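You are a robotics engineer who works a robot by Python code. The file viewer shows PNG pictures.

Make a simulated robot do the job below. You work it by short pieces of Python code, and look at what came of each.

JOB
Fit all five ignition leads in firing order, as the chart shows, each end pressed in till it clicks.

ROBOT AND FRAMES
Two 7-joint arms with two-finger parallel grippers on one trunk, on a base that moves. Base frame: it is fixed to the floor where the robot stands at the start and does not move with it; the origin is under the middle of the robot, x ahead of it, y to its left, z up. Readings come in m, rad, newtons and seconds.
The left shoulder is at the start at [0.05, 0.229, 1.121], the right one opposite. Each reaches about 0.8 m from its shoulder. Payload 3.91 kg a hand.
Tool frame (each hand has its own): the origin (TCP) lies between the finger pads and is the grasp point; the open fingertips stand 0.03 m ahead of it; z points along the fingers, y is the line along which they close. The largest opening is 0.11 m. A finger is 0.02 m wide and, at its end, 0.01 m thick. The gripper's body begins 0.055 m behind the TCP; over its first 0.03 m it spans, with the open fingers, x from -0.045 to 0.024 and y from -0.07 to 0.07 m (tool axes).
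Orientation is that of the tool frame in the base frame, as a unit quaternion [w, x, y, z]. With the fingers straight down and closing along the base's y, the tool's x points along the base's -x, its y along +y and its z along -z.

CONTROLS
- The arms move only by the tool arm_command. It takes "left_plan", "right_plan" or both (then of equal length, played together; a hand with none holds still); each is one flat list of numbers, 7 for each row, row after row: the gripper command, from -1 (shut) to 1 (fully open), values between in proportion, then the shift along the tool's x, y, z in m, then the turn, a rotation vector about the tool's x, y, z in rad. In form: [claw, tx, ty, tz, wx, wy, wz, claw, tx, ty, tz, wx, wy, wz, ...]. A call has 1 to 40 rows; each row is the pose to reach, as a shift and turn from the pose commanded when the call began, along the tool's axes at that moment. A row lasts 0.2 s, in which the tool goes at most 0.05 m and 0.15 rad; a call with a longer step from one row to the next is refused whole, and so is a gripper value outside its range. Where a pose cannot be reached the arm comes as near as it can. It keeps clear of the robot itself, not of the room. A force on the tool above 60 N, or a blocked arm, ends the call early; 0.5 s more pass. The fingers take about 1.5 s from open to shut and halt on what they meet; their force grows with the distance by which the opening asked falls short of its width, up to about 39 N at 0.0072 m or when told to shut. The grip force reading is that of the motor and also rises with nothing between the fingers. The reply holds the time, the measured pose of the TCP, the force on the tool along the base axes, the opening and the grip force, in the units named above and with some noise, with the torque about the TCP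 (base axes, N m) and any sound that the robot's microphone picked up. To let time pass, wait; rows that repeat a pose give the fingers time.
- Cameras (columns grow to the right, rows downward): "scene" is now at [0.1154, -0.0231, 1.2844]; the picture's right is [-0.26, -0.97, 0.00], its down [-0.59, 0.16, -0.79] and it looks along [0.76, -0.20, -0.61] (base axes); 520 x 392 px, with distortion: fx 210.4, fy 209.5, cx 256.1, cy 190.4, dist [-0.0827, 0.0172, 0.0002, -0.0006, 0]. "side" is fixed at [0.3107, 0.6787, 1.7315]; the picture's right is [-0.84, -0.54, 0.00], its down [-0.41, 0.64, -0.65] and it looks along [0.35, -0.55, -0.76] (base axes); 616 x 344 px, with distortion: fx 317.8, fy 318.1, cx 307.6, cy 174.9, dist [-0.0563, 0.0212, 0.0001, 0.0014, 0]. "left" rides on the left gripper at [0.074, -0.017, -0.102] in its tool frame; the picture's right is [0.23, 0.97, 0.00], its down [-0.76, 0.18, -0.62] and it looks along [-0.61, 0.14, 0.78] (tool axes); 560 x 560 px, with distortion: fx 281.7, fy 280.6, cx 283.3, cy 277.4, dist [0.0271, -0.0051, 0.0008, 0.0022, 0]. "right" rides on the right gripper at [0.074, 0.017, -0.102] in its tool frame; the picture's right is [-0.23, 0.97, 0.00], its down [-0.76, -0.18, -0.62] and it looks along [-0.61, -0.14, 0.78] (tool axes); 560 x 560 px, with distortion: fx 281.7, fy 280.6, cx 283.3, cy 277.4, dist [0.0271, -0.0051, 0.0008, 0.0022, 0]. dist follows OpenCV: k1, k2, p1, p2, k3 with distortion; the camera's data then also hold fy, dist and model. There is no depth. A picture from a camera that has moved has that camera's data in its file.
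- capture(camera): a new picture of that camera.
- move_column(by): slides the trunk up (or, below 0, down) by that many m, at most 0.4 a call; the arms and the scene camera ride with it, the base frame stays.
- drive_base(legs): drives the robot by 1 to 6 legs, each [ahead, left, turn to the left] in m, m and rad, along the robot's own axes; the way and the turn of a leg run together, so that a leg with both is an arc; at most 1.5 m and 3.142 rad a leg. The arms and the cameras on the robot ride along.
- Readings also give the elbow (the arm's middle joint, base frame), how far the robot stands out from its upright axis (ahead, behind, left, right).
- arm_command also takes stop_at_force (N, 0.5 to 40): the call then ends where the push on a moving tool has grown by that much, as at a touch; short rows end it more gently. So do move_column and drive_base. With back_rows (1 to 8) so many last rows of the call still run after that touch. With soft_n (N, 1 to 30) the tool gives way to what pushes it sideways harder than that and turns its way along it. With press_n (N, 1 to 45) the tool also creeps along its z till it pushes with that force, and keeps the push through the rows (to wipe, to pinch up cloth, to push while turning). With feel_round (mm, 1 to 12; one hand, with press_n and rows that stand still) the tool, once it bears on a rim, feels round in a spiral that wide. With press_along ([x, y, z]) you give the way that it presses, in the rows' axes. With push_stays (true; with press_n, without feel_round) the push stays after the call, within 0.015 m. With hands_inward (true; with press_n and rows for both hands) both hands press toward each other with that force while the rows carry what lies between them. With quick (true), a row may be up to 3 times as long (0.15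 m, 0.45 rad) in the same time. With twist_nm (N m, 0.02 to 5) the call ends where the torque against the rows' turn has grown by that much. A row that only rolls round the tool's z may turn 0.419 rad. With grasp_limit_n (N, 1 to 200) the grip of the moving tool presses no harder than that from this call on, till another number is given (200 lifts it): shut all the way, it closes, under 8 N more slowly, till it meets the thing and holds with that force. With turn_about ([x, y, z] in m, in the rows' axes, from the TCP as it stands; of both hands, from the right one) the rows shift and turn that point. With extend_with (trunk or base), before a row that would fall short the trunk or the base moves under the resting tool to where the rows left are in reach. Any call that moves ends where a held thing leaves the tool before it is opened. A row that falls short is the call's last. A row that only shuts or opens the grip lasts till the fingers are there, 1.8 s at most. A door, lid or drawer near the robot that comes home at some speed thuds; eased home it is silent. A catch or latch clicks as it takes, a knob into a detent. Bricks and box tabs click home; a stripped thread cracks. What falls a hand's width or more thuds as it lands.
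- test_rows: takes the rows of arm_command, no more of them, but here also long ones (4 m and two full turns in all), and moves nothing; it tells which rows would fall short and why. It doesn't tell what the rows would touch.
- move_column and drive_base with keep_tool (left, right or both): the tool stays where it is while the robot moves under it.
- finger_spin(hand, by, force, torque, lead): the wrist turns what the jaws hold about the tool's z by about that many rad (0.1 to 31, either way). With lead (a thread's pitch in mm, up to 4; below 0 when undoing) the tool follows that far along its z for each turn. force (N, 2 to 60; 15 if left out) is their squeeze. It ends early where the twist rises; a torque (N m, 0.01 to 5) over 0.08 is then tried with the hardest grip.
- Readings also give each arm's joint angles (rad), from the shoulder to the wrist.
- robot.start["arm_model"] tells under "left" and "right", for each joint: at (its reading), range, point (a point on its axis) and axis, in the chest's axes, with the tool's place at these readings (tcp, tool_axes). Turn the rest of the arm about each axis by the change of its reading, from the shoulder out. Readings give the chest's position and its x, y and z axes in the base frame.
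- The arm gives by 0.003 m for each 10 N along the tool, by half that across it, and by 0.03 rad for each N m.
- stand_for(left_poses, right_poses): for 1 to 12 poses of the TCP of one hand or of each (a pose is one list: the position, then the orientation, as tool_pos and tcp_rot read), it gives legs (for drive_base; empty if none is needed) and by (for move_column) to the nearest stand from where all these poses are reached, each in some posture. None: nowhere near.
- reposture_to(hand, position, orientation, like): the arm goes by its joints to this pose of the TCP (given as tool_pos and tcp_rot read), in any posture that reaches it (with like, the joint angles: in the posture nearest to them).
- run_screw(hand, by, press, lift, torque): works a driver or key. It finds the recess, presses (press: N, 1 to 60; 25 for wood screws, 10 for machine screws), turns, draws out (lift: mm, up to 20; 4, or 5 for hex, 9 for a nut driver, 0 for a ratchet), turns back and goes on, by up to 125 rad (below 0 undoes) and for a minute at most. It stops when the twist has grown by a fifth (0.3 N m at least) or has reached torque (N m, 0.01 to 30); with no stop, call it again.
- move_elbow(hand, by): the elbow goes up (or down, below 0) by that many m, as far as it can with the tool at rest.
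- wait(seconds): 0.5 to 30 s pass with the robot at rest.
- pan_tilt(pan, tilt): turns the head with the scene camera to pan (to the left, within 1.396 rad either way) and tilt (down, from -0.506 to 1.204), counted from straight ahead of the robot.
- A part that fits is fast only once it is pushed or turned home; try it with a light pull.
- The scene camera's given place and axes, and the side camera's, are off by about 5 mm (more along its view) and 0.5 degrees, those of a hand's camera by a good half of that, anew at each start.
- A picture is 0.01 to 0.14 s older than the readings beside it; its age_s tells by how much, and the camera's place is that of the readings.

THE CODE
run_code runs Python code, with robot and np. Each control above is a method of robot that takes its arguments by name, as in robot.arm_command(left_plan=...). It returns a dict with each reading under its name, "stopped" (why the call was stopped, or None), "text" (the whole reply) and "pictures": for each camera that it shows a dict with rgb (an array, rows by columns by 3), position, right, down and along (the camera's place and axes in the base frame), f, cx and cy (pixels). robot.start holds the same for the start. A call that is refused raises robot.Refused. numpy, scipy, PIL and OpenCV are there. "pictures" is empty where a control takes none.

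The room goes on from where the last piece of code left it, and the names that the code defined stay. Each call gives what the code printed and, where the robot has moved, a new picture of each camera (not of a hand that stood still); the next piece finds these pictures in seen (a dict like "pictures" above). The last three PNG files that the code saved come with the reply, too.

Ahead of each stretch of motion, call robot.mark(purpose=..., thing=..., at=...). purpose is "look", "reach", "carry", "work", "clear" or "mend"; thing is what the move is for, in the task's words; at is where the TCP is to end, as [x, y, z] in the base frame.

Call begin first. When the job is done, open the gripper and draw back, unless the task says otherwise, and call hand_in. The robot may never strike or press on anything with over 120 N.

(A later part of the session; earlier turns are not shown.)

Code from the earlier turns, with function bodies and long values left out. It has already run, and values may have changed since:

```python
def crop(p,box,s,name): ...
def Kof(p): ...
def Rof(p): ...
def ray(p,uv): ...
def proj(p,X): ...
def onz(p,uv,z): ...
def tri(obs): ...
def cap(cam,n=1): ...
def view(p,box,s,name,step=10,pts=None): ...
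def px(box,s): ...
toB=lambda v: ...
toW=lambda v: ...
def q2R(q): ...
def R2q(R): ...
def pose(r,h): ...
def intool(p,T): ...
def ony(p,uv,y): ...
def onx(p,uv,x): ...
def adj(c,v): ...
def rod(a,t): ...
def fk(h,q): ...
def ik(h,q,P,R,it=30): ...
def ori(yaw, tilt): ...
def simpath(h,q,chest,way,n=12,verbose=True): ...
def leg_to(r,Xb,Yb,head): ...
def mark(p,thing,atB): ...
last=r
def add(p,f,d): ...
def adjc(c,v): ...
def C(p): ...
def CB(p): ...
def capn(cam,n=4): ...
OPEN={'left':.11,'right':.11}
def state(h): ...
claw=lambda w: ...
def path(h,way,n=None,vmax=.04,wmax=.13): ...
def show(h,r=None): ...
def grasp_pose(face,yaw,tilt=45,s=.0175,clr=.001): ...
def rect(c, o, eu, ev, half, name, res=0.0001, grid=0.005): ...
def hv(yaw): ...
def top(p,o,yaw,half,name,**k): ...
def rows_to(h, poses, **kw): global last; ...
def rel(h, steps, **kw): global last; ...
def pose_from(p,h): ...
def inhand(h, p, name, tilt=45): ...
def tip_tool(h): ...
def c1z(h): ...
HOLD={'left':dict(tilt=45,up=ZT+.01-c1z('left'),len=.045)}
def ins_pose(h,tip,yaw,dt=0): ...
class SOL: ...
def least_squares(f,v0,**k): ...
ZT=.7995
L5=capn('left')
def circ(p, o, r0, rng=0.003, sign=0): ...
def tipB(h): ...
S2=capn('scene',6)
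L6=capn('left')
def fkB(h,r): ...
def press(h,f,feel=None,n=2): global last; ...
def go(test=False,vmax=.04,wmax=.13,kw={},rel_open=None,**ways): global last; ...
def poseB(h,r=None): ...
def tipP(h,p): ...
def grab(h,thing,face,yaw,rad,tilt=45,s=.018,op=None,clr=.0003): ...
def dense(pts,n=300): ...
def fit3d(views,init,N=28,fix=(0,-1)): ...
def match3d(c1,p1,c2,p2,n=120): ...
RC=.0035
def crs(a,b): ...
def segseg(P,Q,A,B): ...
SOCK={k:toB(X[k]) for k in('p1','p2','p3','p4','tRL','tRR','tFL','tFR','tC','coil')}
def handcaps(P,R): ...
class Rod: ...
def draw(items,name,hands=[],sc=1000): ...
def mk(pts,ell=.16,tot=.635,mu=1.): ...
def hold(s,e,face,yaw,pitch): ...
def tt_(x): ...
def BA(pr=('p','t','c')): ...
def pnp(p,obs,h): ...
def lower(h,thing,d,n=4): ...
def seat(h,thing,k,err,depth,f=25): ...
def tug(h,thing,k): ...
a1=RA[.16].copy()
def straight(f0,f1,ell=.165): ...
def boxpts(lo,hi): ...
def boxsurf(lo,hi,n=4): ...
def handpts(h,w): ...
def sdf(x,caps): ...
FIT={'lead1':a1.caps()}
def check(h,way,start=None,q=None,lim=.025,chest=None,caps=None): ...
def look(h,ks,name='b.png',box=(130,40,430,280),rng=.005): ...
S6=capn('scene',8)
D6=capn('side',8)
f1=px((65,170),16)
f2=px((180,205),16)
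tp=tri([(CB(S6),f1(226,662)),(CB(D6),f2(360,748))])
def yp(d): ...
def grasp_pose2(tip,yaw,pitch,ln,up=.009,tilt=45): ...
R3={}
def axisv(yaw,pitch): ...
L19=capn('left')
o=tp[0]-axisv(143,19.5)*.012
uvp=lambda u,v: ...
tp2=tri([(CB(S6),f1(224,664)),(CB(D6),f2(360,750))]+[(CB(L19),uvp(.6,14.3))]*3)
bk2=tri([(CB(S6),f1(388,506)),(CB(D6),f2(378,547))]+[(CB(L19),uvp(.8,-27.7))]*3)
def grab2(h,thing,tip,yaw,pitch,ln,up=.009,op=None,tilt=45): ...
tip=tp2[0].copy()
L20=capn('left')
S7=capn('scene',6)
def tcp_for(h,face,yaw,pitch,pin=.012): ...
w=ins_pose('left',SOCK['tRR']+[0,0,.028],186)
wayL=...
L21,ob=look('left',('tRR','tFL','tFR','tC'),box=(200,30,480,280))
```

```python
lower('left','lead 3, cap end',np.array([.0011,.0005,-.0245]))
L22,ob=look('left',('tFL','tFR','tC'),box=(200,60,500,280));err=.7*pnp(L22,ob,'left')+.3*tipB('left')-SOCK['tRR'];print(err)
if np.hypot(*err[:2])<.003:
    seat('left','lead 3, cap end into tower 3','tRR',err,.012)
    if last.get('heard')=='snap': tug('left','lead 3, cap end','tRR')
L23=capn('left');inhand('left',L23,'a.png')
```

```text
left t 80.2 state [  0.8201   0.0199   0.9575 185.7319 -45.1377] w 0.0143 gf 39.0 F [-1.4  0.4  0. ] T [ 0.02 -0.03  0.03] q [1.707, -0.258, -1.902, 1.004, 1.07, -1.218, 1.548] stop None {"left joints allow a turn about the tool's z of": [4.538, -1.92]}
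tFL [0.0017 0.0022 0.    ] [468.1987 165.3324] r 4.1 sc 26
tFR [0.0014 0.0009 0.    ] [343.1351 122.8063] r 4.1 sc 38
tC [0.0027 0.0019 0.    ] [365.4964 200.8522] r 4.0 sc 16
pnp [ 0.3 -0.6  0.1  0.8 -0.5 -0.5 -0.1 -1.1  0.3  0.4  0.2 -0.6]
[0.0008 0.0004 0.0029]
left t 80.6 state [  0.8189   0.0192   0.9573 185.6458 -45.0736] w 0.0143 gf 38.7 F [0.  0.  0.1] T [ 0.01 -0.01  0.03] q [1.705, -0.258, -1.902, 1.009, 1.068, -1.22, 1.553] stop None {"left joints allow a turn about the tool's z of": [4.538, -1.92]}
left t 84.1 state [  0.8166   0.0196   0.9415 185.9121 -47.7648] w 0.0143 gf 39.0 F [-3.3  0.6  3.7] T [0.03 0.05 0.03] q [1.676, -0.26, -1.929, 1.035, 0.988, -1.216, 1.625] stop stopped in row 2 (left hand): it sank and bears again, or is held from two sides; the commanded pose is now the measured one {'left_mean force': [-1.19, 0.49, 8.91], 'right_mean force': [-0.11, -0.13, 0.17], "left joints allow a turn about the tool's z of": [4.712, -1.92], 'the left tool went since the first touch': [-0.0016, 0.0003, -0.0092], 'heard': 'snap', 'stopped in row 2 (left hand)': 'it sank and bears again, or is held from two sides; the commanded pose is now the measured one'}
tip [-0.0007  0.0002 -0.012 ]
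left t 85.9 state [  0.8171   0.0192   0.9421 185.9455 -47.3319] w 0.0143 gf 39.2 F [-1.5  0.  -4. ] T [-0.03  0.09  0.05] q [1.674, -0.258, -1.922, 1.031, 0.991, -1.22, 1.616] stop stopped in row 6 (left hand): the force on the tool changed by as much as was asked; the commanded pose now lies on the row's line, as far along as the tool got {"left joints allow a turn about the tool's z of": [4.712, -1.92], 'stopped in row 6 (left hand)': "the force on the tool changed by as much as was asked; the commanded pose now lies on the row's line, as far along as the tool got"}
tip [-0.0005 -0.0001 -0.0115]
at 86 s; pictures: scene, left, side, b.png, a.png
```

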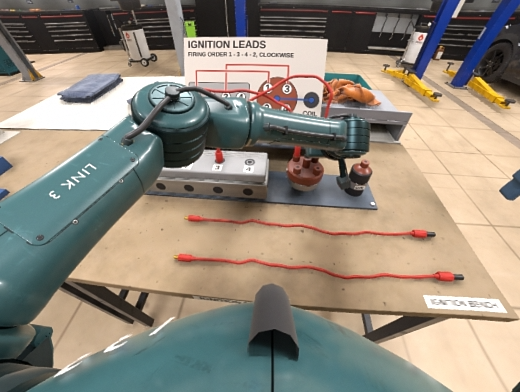

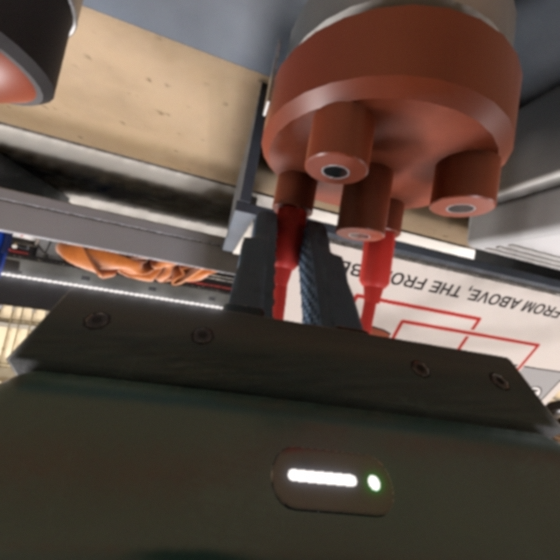

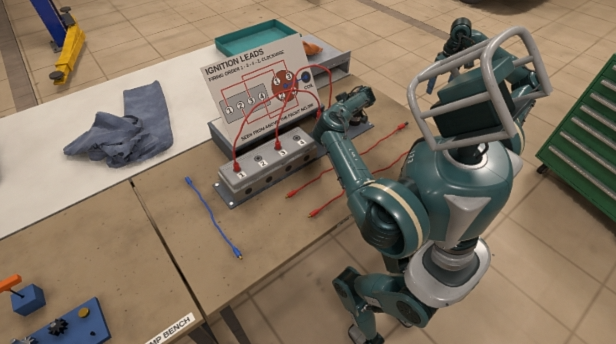

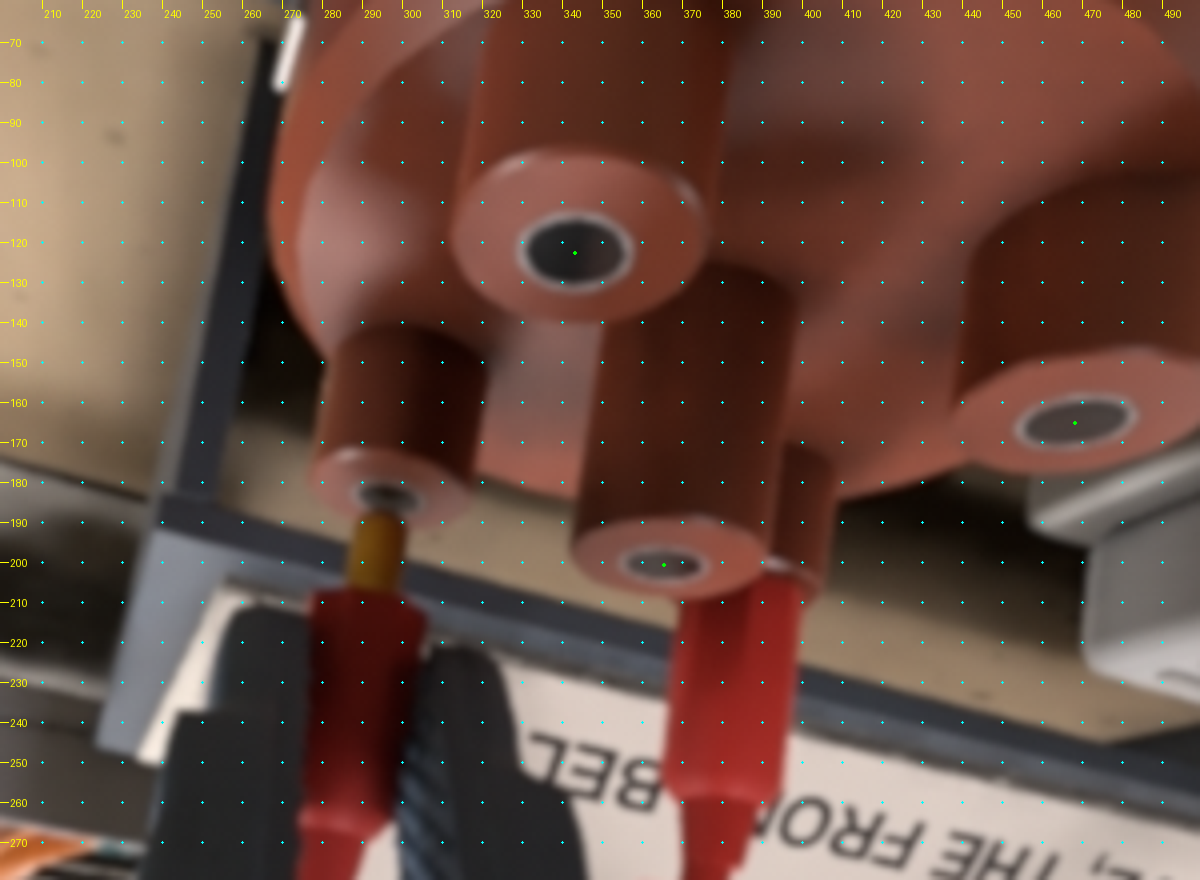

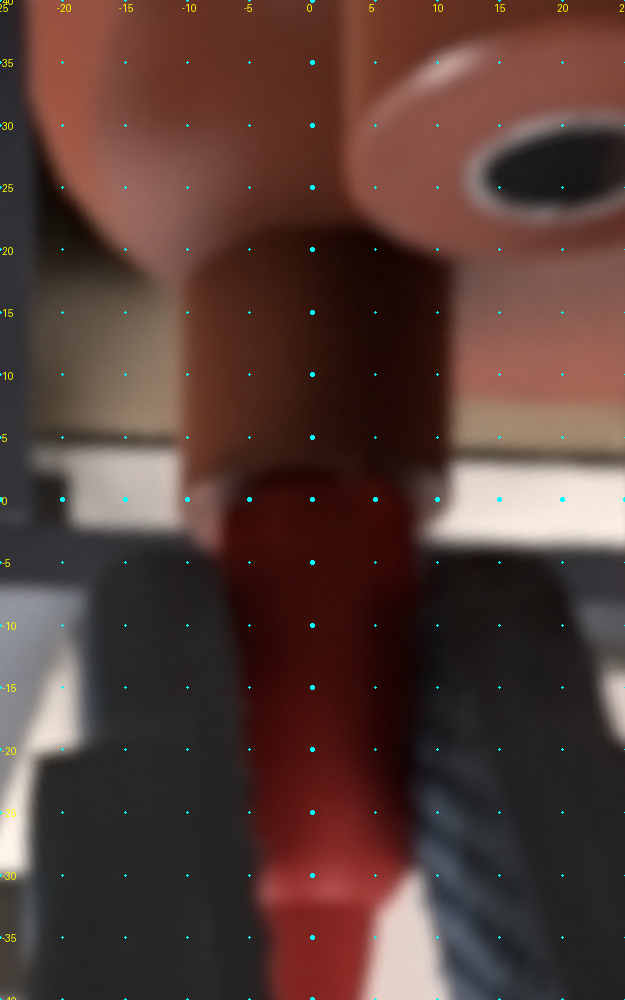

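```python
a3=R3[180,1.];FIT['lead3']=a3.caps()
top(L19,[.565,.626,ZT+.008],180,(.03,.05),'a.png')
print(tri([(CB(L5),(524,144)),(CB(L6),(522,165)),(CB(S2),(151.8,147))]))
its=[(a1.x,'black',3),(a3.x,'black',3)]
for ell,mb,col in((.175,.2,'blue'),(.175,.1,'cyan'),(.15,.2,'green')):
    e=straight([.565,.626],[.978,.62],ell);e.m[[0,-1]]=mb;e.m[[1,-2]]=mb*.6
    e.move(0,[[.565,.626,.8085,180,0],[.545,.61,.86,185,5],[.54,.45,.93,205,30],[.60,.2,.97,205,70],[.72,.07,.98,190,90],[*(SOCK['tC']+[0,0,.04]),180,90],[*SOCK['tC'],180,90]],a1.caps()+a3.caps());print(e.end(1))
    its+=[(e.x,col,4)]
    if col=='blue': its+=[(x,col,1) for x in e.tr]
draw(its,'b.png')
```

```text
(array([0.9776, 0.6181, 0.8131]), [array([0.6, 0.9]), array([-0.8, -0.8]), array([-0.,  0.])])
[  0.6701   0.2245   0.8078 129.0462  69.6916]
[  0.7291   0.3146   0.867  107.4032  50.1818]
[  0.7301   0.2601   0.8071 111.304   69.2927]
at 86 s; pictures: a.png, b.png
```

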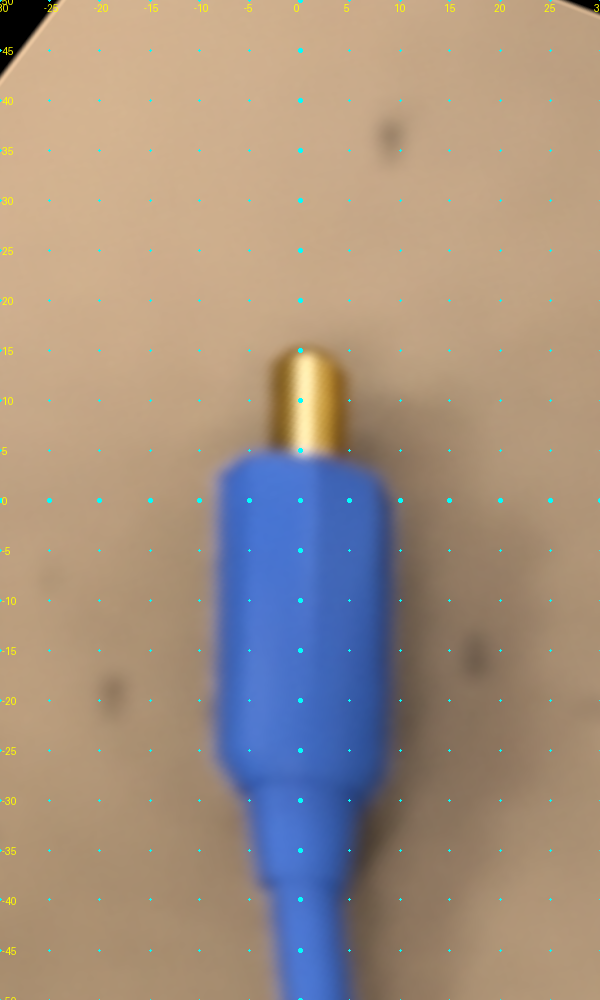

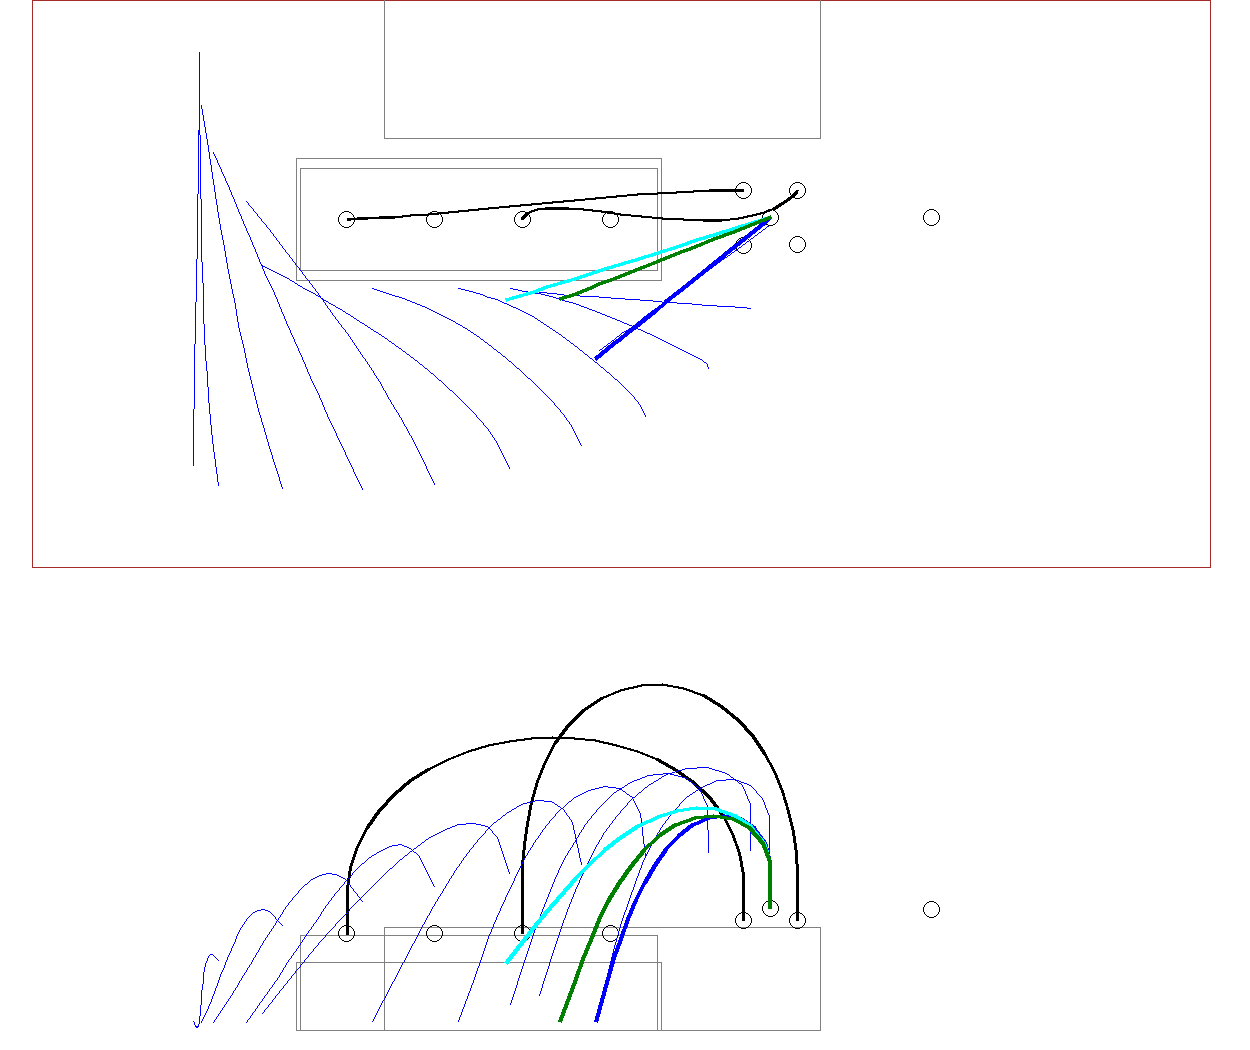

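```python
fE=[.5625,.6265]
for t_ in(45,38):
    g=grasp_pose(fE,179,t_,.0195);s0=state('left')
    wayL=[[.765,.014,.985,185,-43,.0215],[.64,.30,.99,182,-5,.03],[*(g[:3]+[0,0,.042]),179,t_,.032]]
    check('left',wayL+[g],np.r_[s0,.0215]);go(test=True,left=wayL)
```

```text
left ik err 0.000 margin 0.06 [ 1.56  0.93 -2.18  1.04  1.91 -1.83 -0.  ] {('finger', 'tRL'): (0.0248, 0.0), ('finger', 'tRR'): (0.0054, 0.0), ('finger', 'tC'): (0.0029, 0.0), ('finger', 'lead1'): (0.0231, 0.0), ('finger', 'lead3'): (0.0013, 0.0), ('body', 'lead3'): (0.0221, 0.0), ('finger', 'table'): (0.001, 4.0)}
21 rows every row is in reach
left ik err 0.000 margin 0.11 [ 1.59  1.04 -2.12  1.19  1.84 -1.75  0.06] {('finger', 'tRL'): (0.0248, 0.0), ('finger', 'tRR'): (0.0054, 0.0), ('finger', 'tC'): (0.0029, 0.0), ('finger', 'lead1'): (0.0231, 0.0), ('finger', 'lead3'): (0.0013, 0.0), ('body', 'lead3'): (0.0221, 0.0), ('finger', 'table'): (0.001, 4.0)}
21 rows every row is in reach
at 86 s; pictures: scene, side
```

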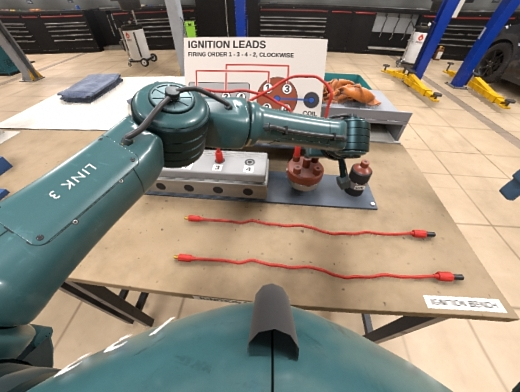

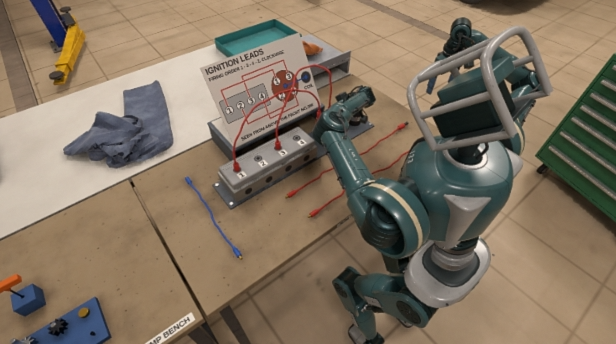

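```python
g=grasp_pose(fE,179,42,.0195)
wayL=[[.765,.014,.985,185,-43,.0215],[.64,.30,.99,182,-5,.03],[*(g[:3]+[0,0,.04]),179,42,.032]]
mark('clear','lead 3, cap end',state('left')[:3]);rel('left',[[0,0,0,.0215]])
mark('reach','coil lead, cap end',wayL[-1][:3]);go(left=wayL)
L24=capn('left');top(L24,[*fE,ZT+.008],179,(.035,.05),'a.png')
S8=capn('scene',6);view(S8,(130,30,400,210),5,'b.png',pts=proj(CB(S8),np.r_[a1.x,a3.x]))
D8=capn('side',6);view(D8,(190,40,400,200),6,'c.png',pts=proj(CB(D8),np.r_[a1.x,a3.x]))
```

```text
left t 86.9 state [  0.8169   0.0191   0.9422 185.966  -47.1775] w 0.0211 gf 0.0 F [-0.5  0.5  0.1] T [-0.    0.01 -0.02] q [1.674, -0.26, -1.92, 1.028, 0.995, -1.22, 1.613] stop None {'left_mean force': [-0.29, 0.18, -0.5], 'right_mean force': [0.07, 0.03, -0.24], "left joints allow a turn about the tool's z of": [4.712, -1.92]}
left t 91.7 state [  0.5957   0.626    0.8672 178.9912  41.2213] w 0.0319 gf 0.0 F [-0.7  1.2  0.7] T [-0.01  0.04 -0.02] q [1.531, 1.059, -1.899, 1.175, 1.751, -1.948, 0.08] stop None {"left joints allow a turn about the tool's z of": [2.967, -2.967]}
at 92 s; pictures: scene, left, side, a.png, b.png, c.png
```

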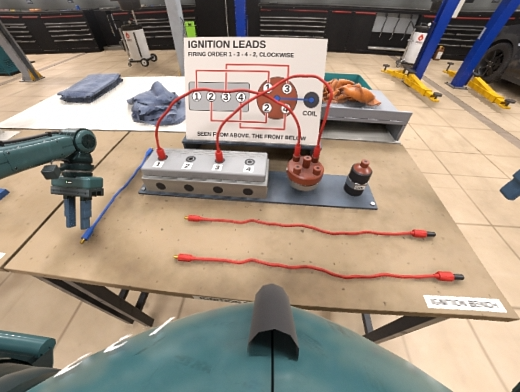

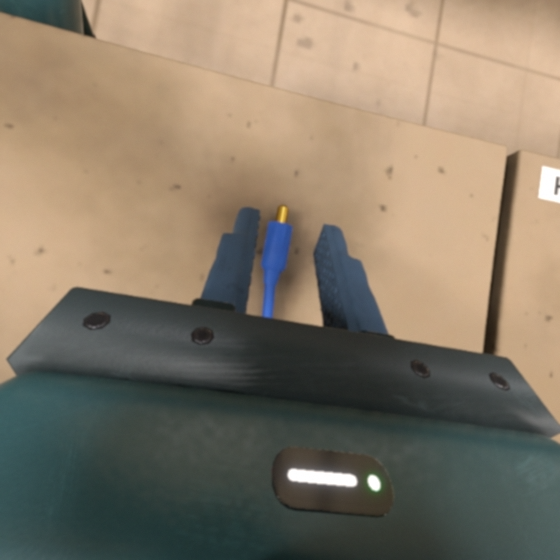

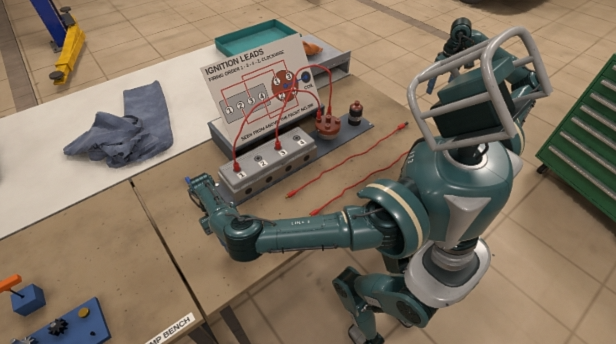

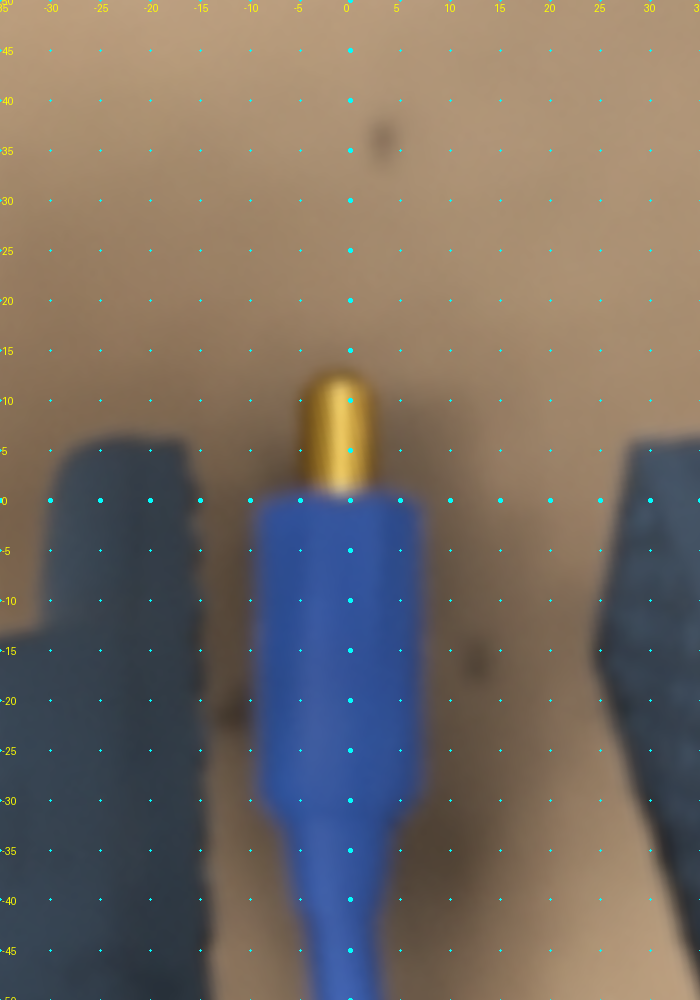

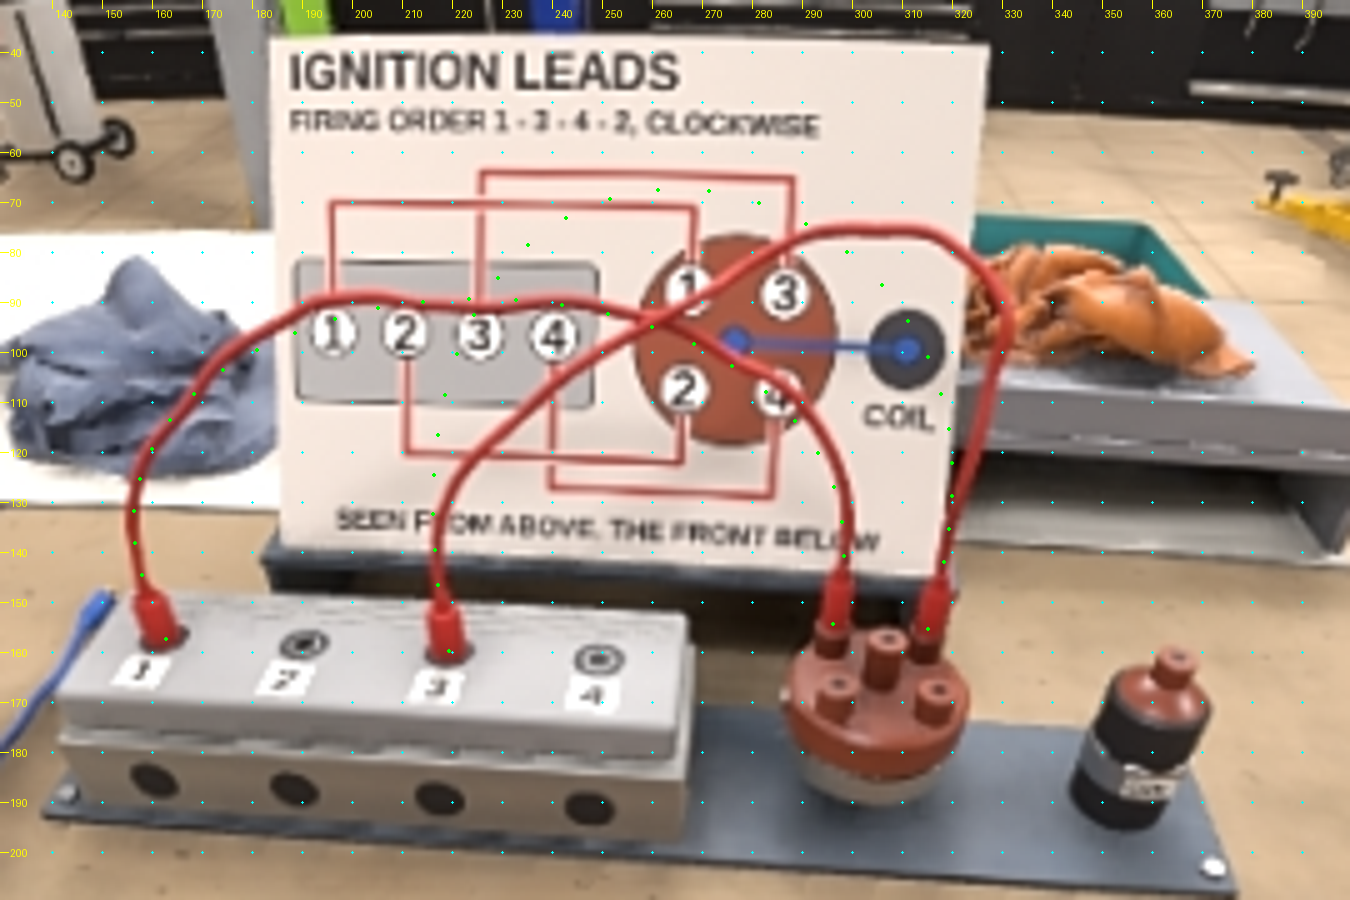

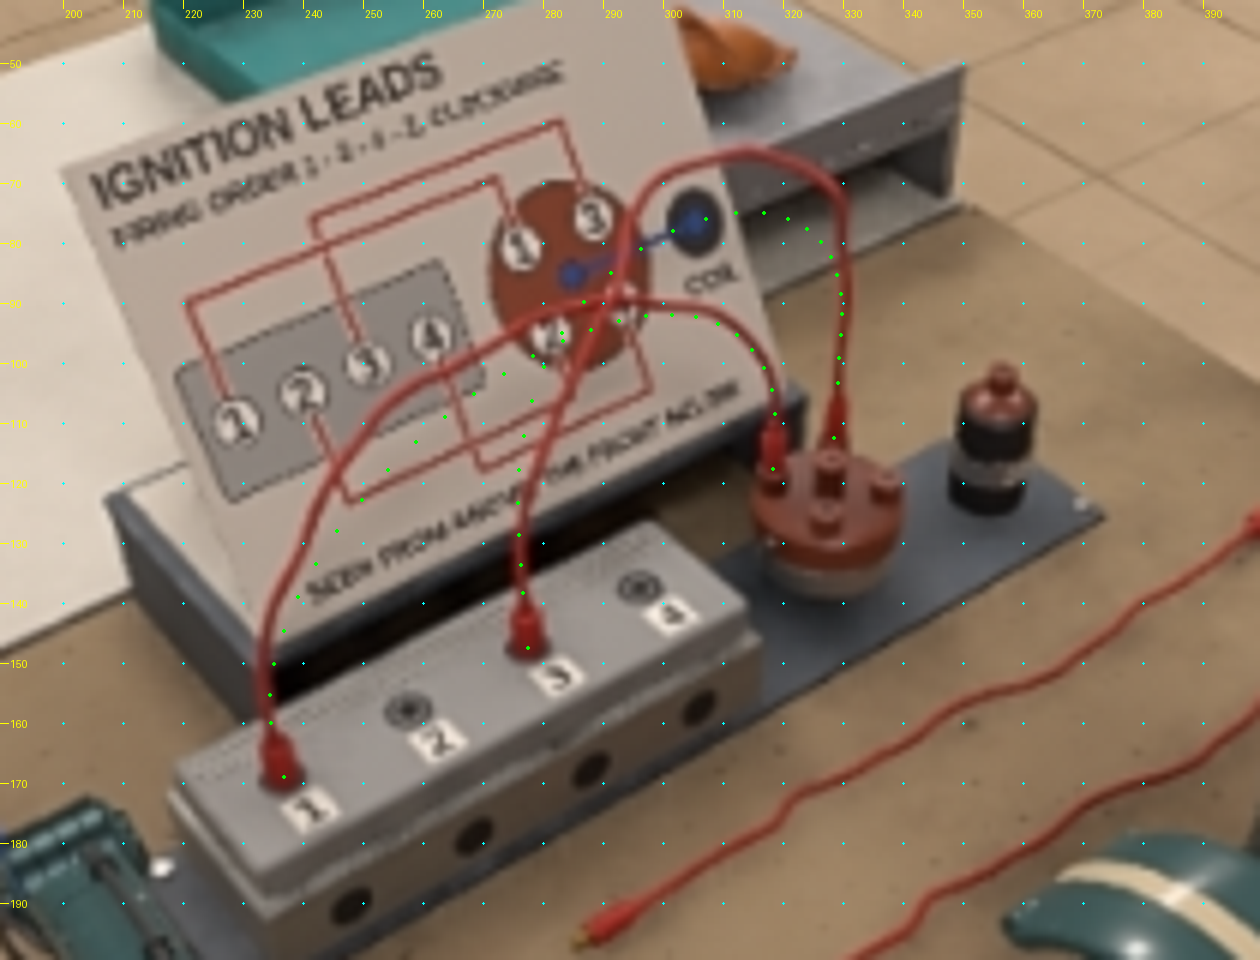

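```python
f1=px((130,30),5);f2=px((190,40),6)
c3=match3d(CB(S8),[f1(*p) for p in[(449,650),(440,590),(438,530),(462,475),(520,415),(580,362),(660,315),(730,275),(800,237),(860,228),(930,235),(985,275),(1008,320),(995,385),(972,470),(950,530),(928,628)]],CB(D8),[f2(*p) for p in[(527,647),(522,590),(522,520),(545,440),(580,360),(612,290),(630,225),(660,182),(710,160),(760,153),(815,172),(840,210),(845,290),(838,385),(834,437)]])
c3=np.r_[c3[:-4:8],c3[-1:]];print(c3)
def ptcaps(c): return [(a,b,r_) for a,b,r_ in zip(c[:-1],c[1:],np.r_[.009,[RC]*(len(c)-3),.009])]
FIT['lead3']=ptcaps(c3)
grab('left','coil lead, cap end',[.5627,.6257],179.3,.008,tilt=40,s=.0195)
L25=capn('left');inhand('left',L25,'a.png',40)
w=ins_pose('left',SOCK['tC']+[0,0,.026],182)
wayL=[tcp_for('left',[.55,.612,.865],183,8),tcp_for('left',[.55,.45,.95],198,38),tcp_for('left',[.61,.2,.98],198,72),tcp_for('left',[.72,.065,.985],188,90),w]
check('left',wayL+[ins_pose('left',SOCK['tC']-[0,0,.012],182)]);go(test=True,left=wayL)
```

```text
[[0.8118 0.2981 0.8964]
 [0.8119 0.2978 0.9494]
 [0.8188 0.2895 0.9884]
 [0.8309 0.2682 1.0154]
 [0.8455 0.2397 1.0375]
 [0.8551 0.2123 1.0582]
 [0.8753 0.1802 1.07  ]
 [0.9042 0.1477 1.0798]
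 [0.921  0.1126 1.0955]
 [0.9148 0.074  1.1036]
 [0.8986 0.0376 1.1017]
 [0.87   0.0159 1.0875]
 [0.8483 0.0145 1.0575]
 [0.8438 0.0171 1.0194]
 [0.8391 0.0219 0.9801]
 [0.8394 0.0223 0.9103]]
left t 94.1 state [  0.5954   0.6254   0.8295 179.0469  39.8659] w 0.0319 gf 0.0 F [-0.2 -0.4  0.7] T [ 0.05 -0.02  0.01] q [1.47, 1.033, -1.927, 1.141, 1.758, -1.841, 0.066] stop None {"left joints allow a turn about the tool's z of": [2.967, -2.967]}
left t 94.9 state [  0.5955   0.6254   0.8295 179.0472  39.8672] w 0.0142 gf 39.2 F [ 0.6 -0.1  0.9] T [0.02 0.03 0.03] q [1.47, 1.033, -1.927, 1.141, 1.758, -1.841, 0.066] stop None {'left_mean force': [0.14, 0.12, 0.27], 'right_mean force': [0.02, -0.06, -0.38], "left joints allow a turn about the tool's z of": [2.967, -2.967]}
{'tilt': 40, 'up': np.float64(0.007427963357938938), 'len': 0.0315, 'y': 0.0004}
left ik err 0.000 margin 0.15 [ 1.75 -0.1  -1.95  1.36  0.92 -1.24  1.74] {('finger', 'table'): (0.0006, 0.0), ('finger', 'lead1'): (0.0131, 6.0), ('finger', 'lead3'): (0.0117, 5.1), ('finger', 'tC'): (0.0042, 6.0), ('finger', 'tFL'): (0.0203, 6.0), ('finger', 'tFR'): (0.0206, 6.0)}
22 rows every row is in reach
at 95 s; pictures: scene, left, side, a.png
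```

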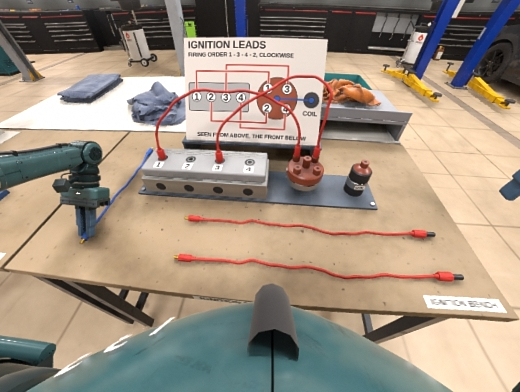

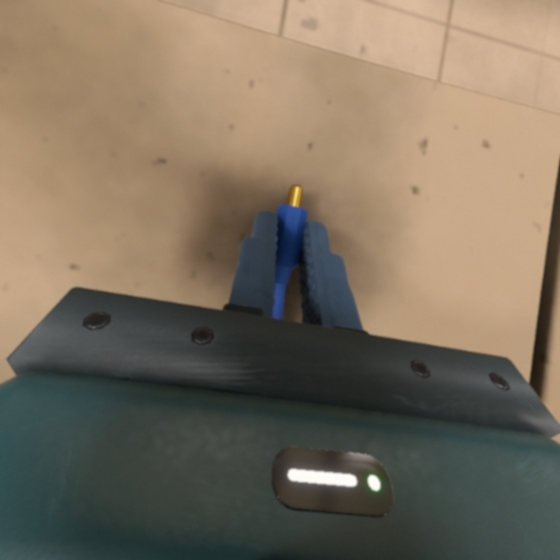

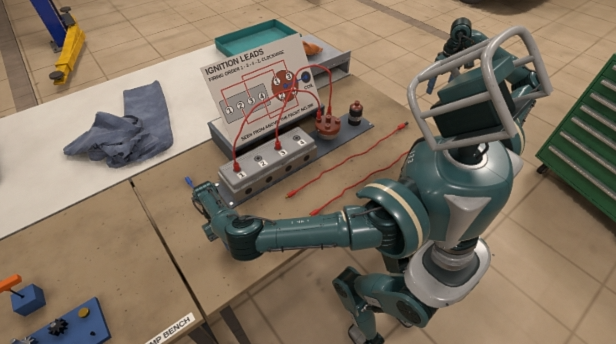

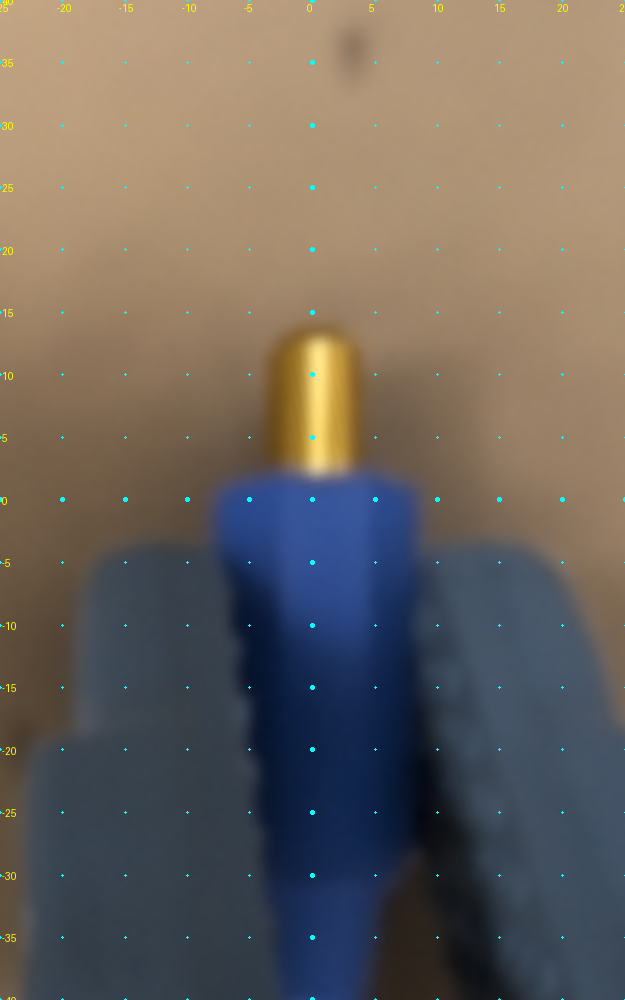

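```python
HOLD['left']['len']=.0325
allcaps=lambda:[c for v in FIT.values() for c in v]
def fitits(): return [(np.array([c[0] for c in v]+[v[-1][1]]),'black',3) for v in FIT.values()]
for nm,W_ in(('a.png',[[.55,.612,.865,183,8],[.55,.45,.95,198,38],[.61,.2,.98,198,72],[.72,.065,.985,188,90]]),('b.png',[[.545,.612,.86,183,5],[.53,.45,.92,200,25],[.57,.22,.95,205,65],[.69,.07,.975,195,100]])):
  its=fitits()
  for ell,mb,col in((.175,.2,'blue'),(.175,.1,'cyan'),(.15,.2,'green'),(.19,.08,'red')):
    e=straight([.5627,.626],[.97,.62],ell);e.m[[0,-1]]=mb;e.m[[1,-2]]=mb*.6
    e.move(0,[[.5627,.626,.8085,180,0]]+W_+[[*(SOCK['tC']+[0,0,.038]),185,90],[*SOCK['tC'],185,90]],allcaps());print(e.end(1))
    its+=[(e.x,col,4)]
    if col in('blue','red'): its+=[(x,col,1) for x in e.tr]
  draw(its,nm)
```

```text
[  0.6602   0.2202   0.8081 131.6522  67.1179]
[  0.7248   0.3145   0.8786 108.2461  47.8461]
[  0.7371   0.2485   0.8072 107.8419  73.6321]
[ 0.9094  0.3409  1.0486 71.6655 11.0375]
[  0.6399   0.2036   0.8081 138.1704  66.048 ]
[  0.6329   0.2634   0.8786 129.9497  47.846 ]
[  0.6479   0.2013   0.8072 137.2231  68.8797]
[  0.5861   0.2608   1.0256 136.9223  15.5389]
at 95 s; pictures: a.png, b.png
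```

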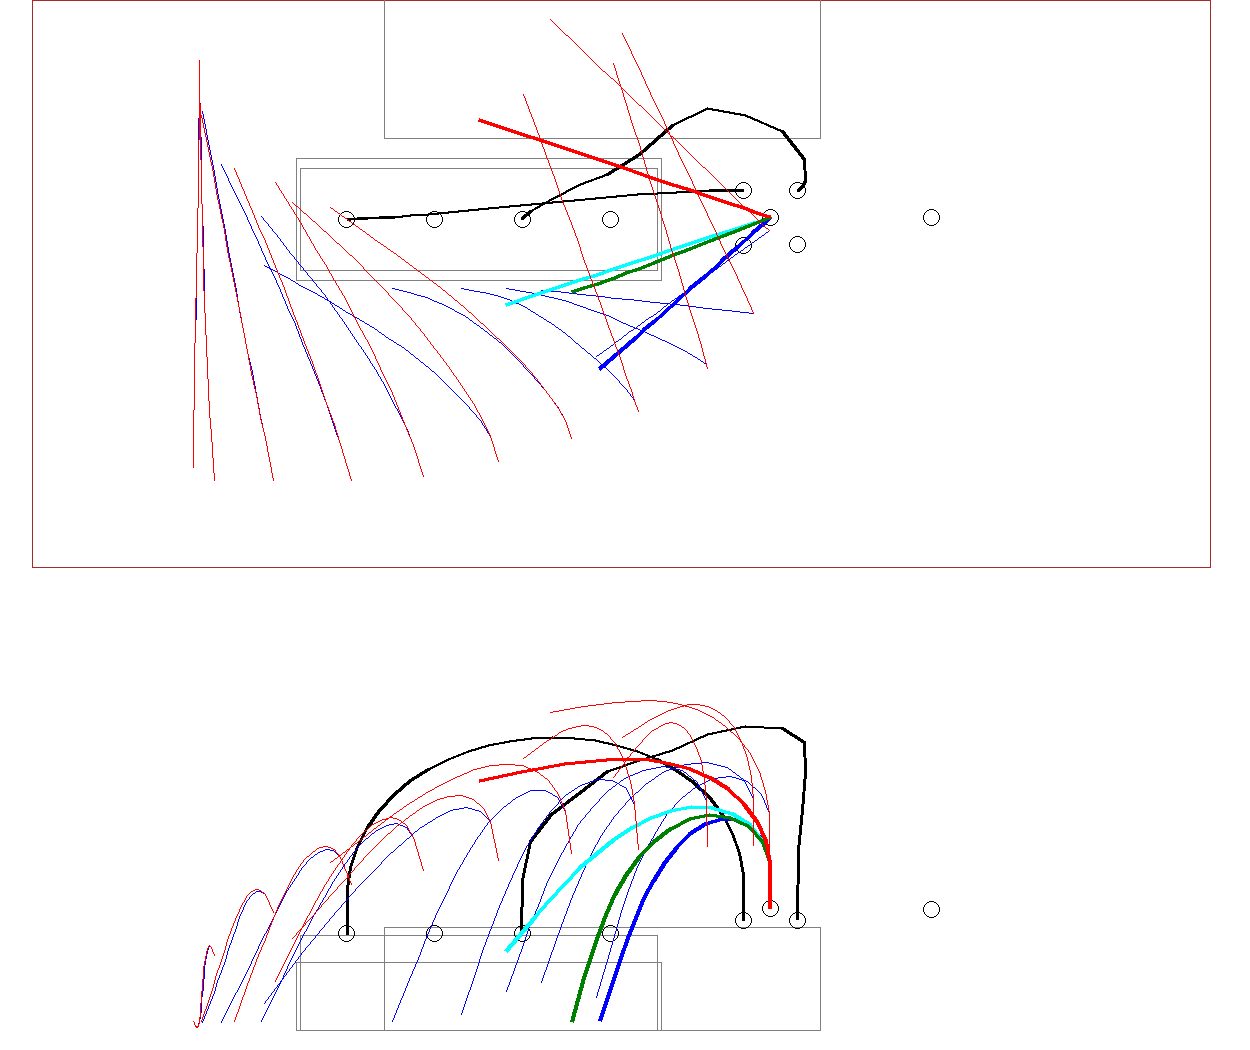

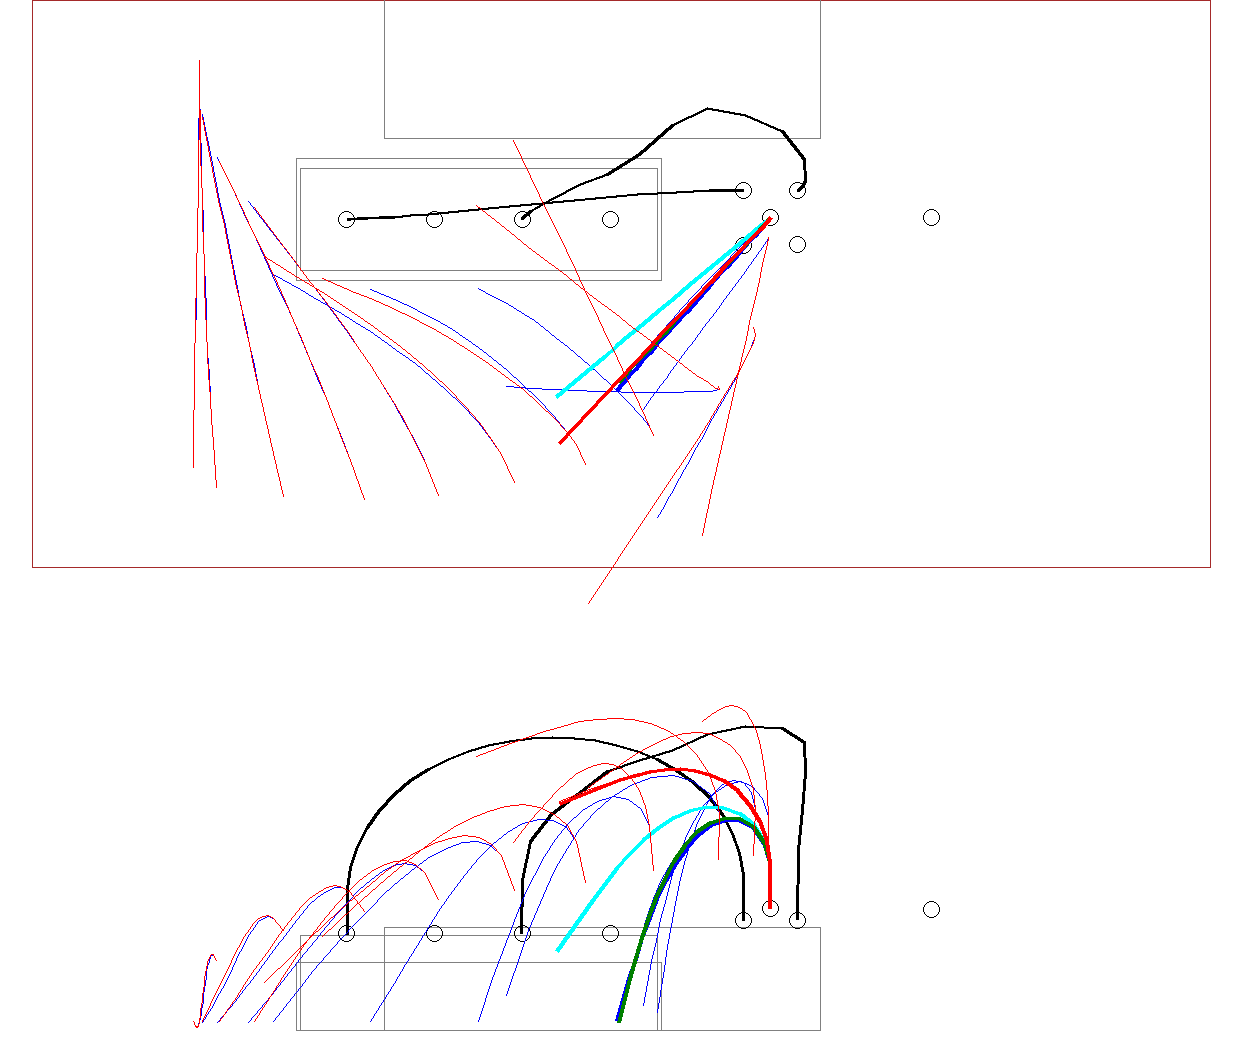

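```python
wayL=[tcp_for('left',[.545,.612,.86],185,5),tcp_for('left',[.535,.45,.915],215,25),tcp_for('left',[.575,.23,.95],218,62),tcp_for('left',[.66,.10,.975],200,92)]
check('left',wayL)
rows,_=path('left',wayL);t=robot.test_rows(left_plan=[float(x) for x in rows.ravel()])['text'];print(t)
if 'every row' in t: mark('carry','coil lead, cap end',wayL[-1][:3]);go(left=wayL)
S9=capn('scene');view(S9,(100,30,400,290),4,'b.png',20)
D9=capn('side');view(D9,(190,40,400,240),5,'c.png',20)
```

```text
left ik err 0.000 margin 0.13 [ 2.13 -0.17 -1.96  1.85  1.31 -1.58  2.33] {('finger', 'table'): (0.0006, 0.0)}
every row is in reach
left t 99.2 state [  0.641    0.0911   1.0085 200.2318 -51.6796] w 0.0142 gf 38.7 F [ 0.1  0.3 -0.4] T [-0.06 -0.   -0.02] q [2.007, -0.126, -1.871, 1.834, 1.215, -1.71, 2.279] stop None {"left joints allow a turn about the tool's z of": [5.236, -0.873]}
at 100 s; pictures: scene, left, side, b.png, c.png
```

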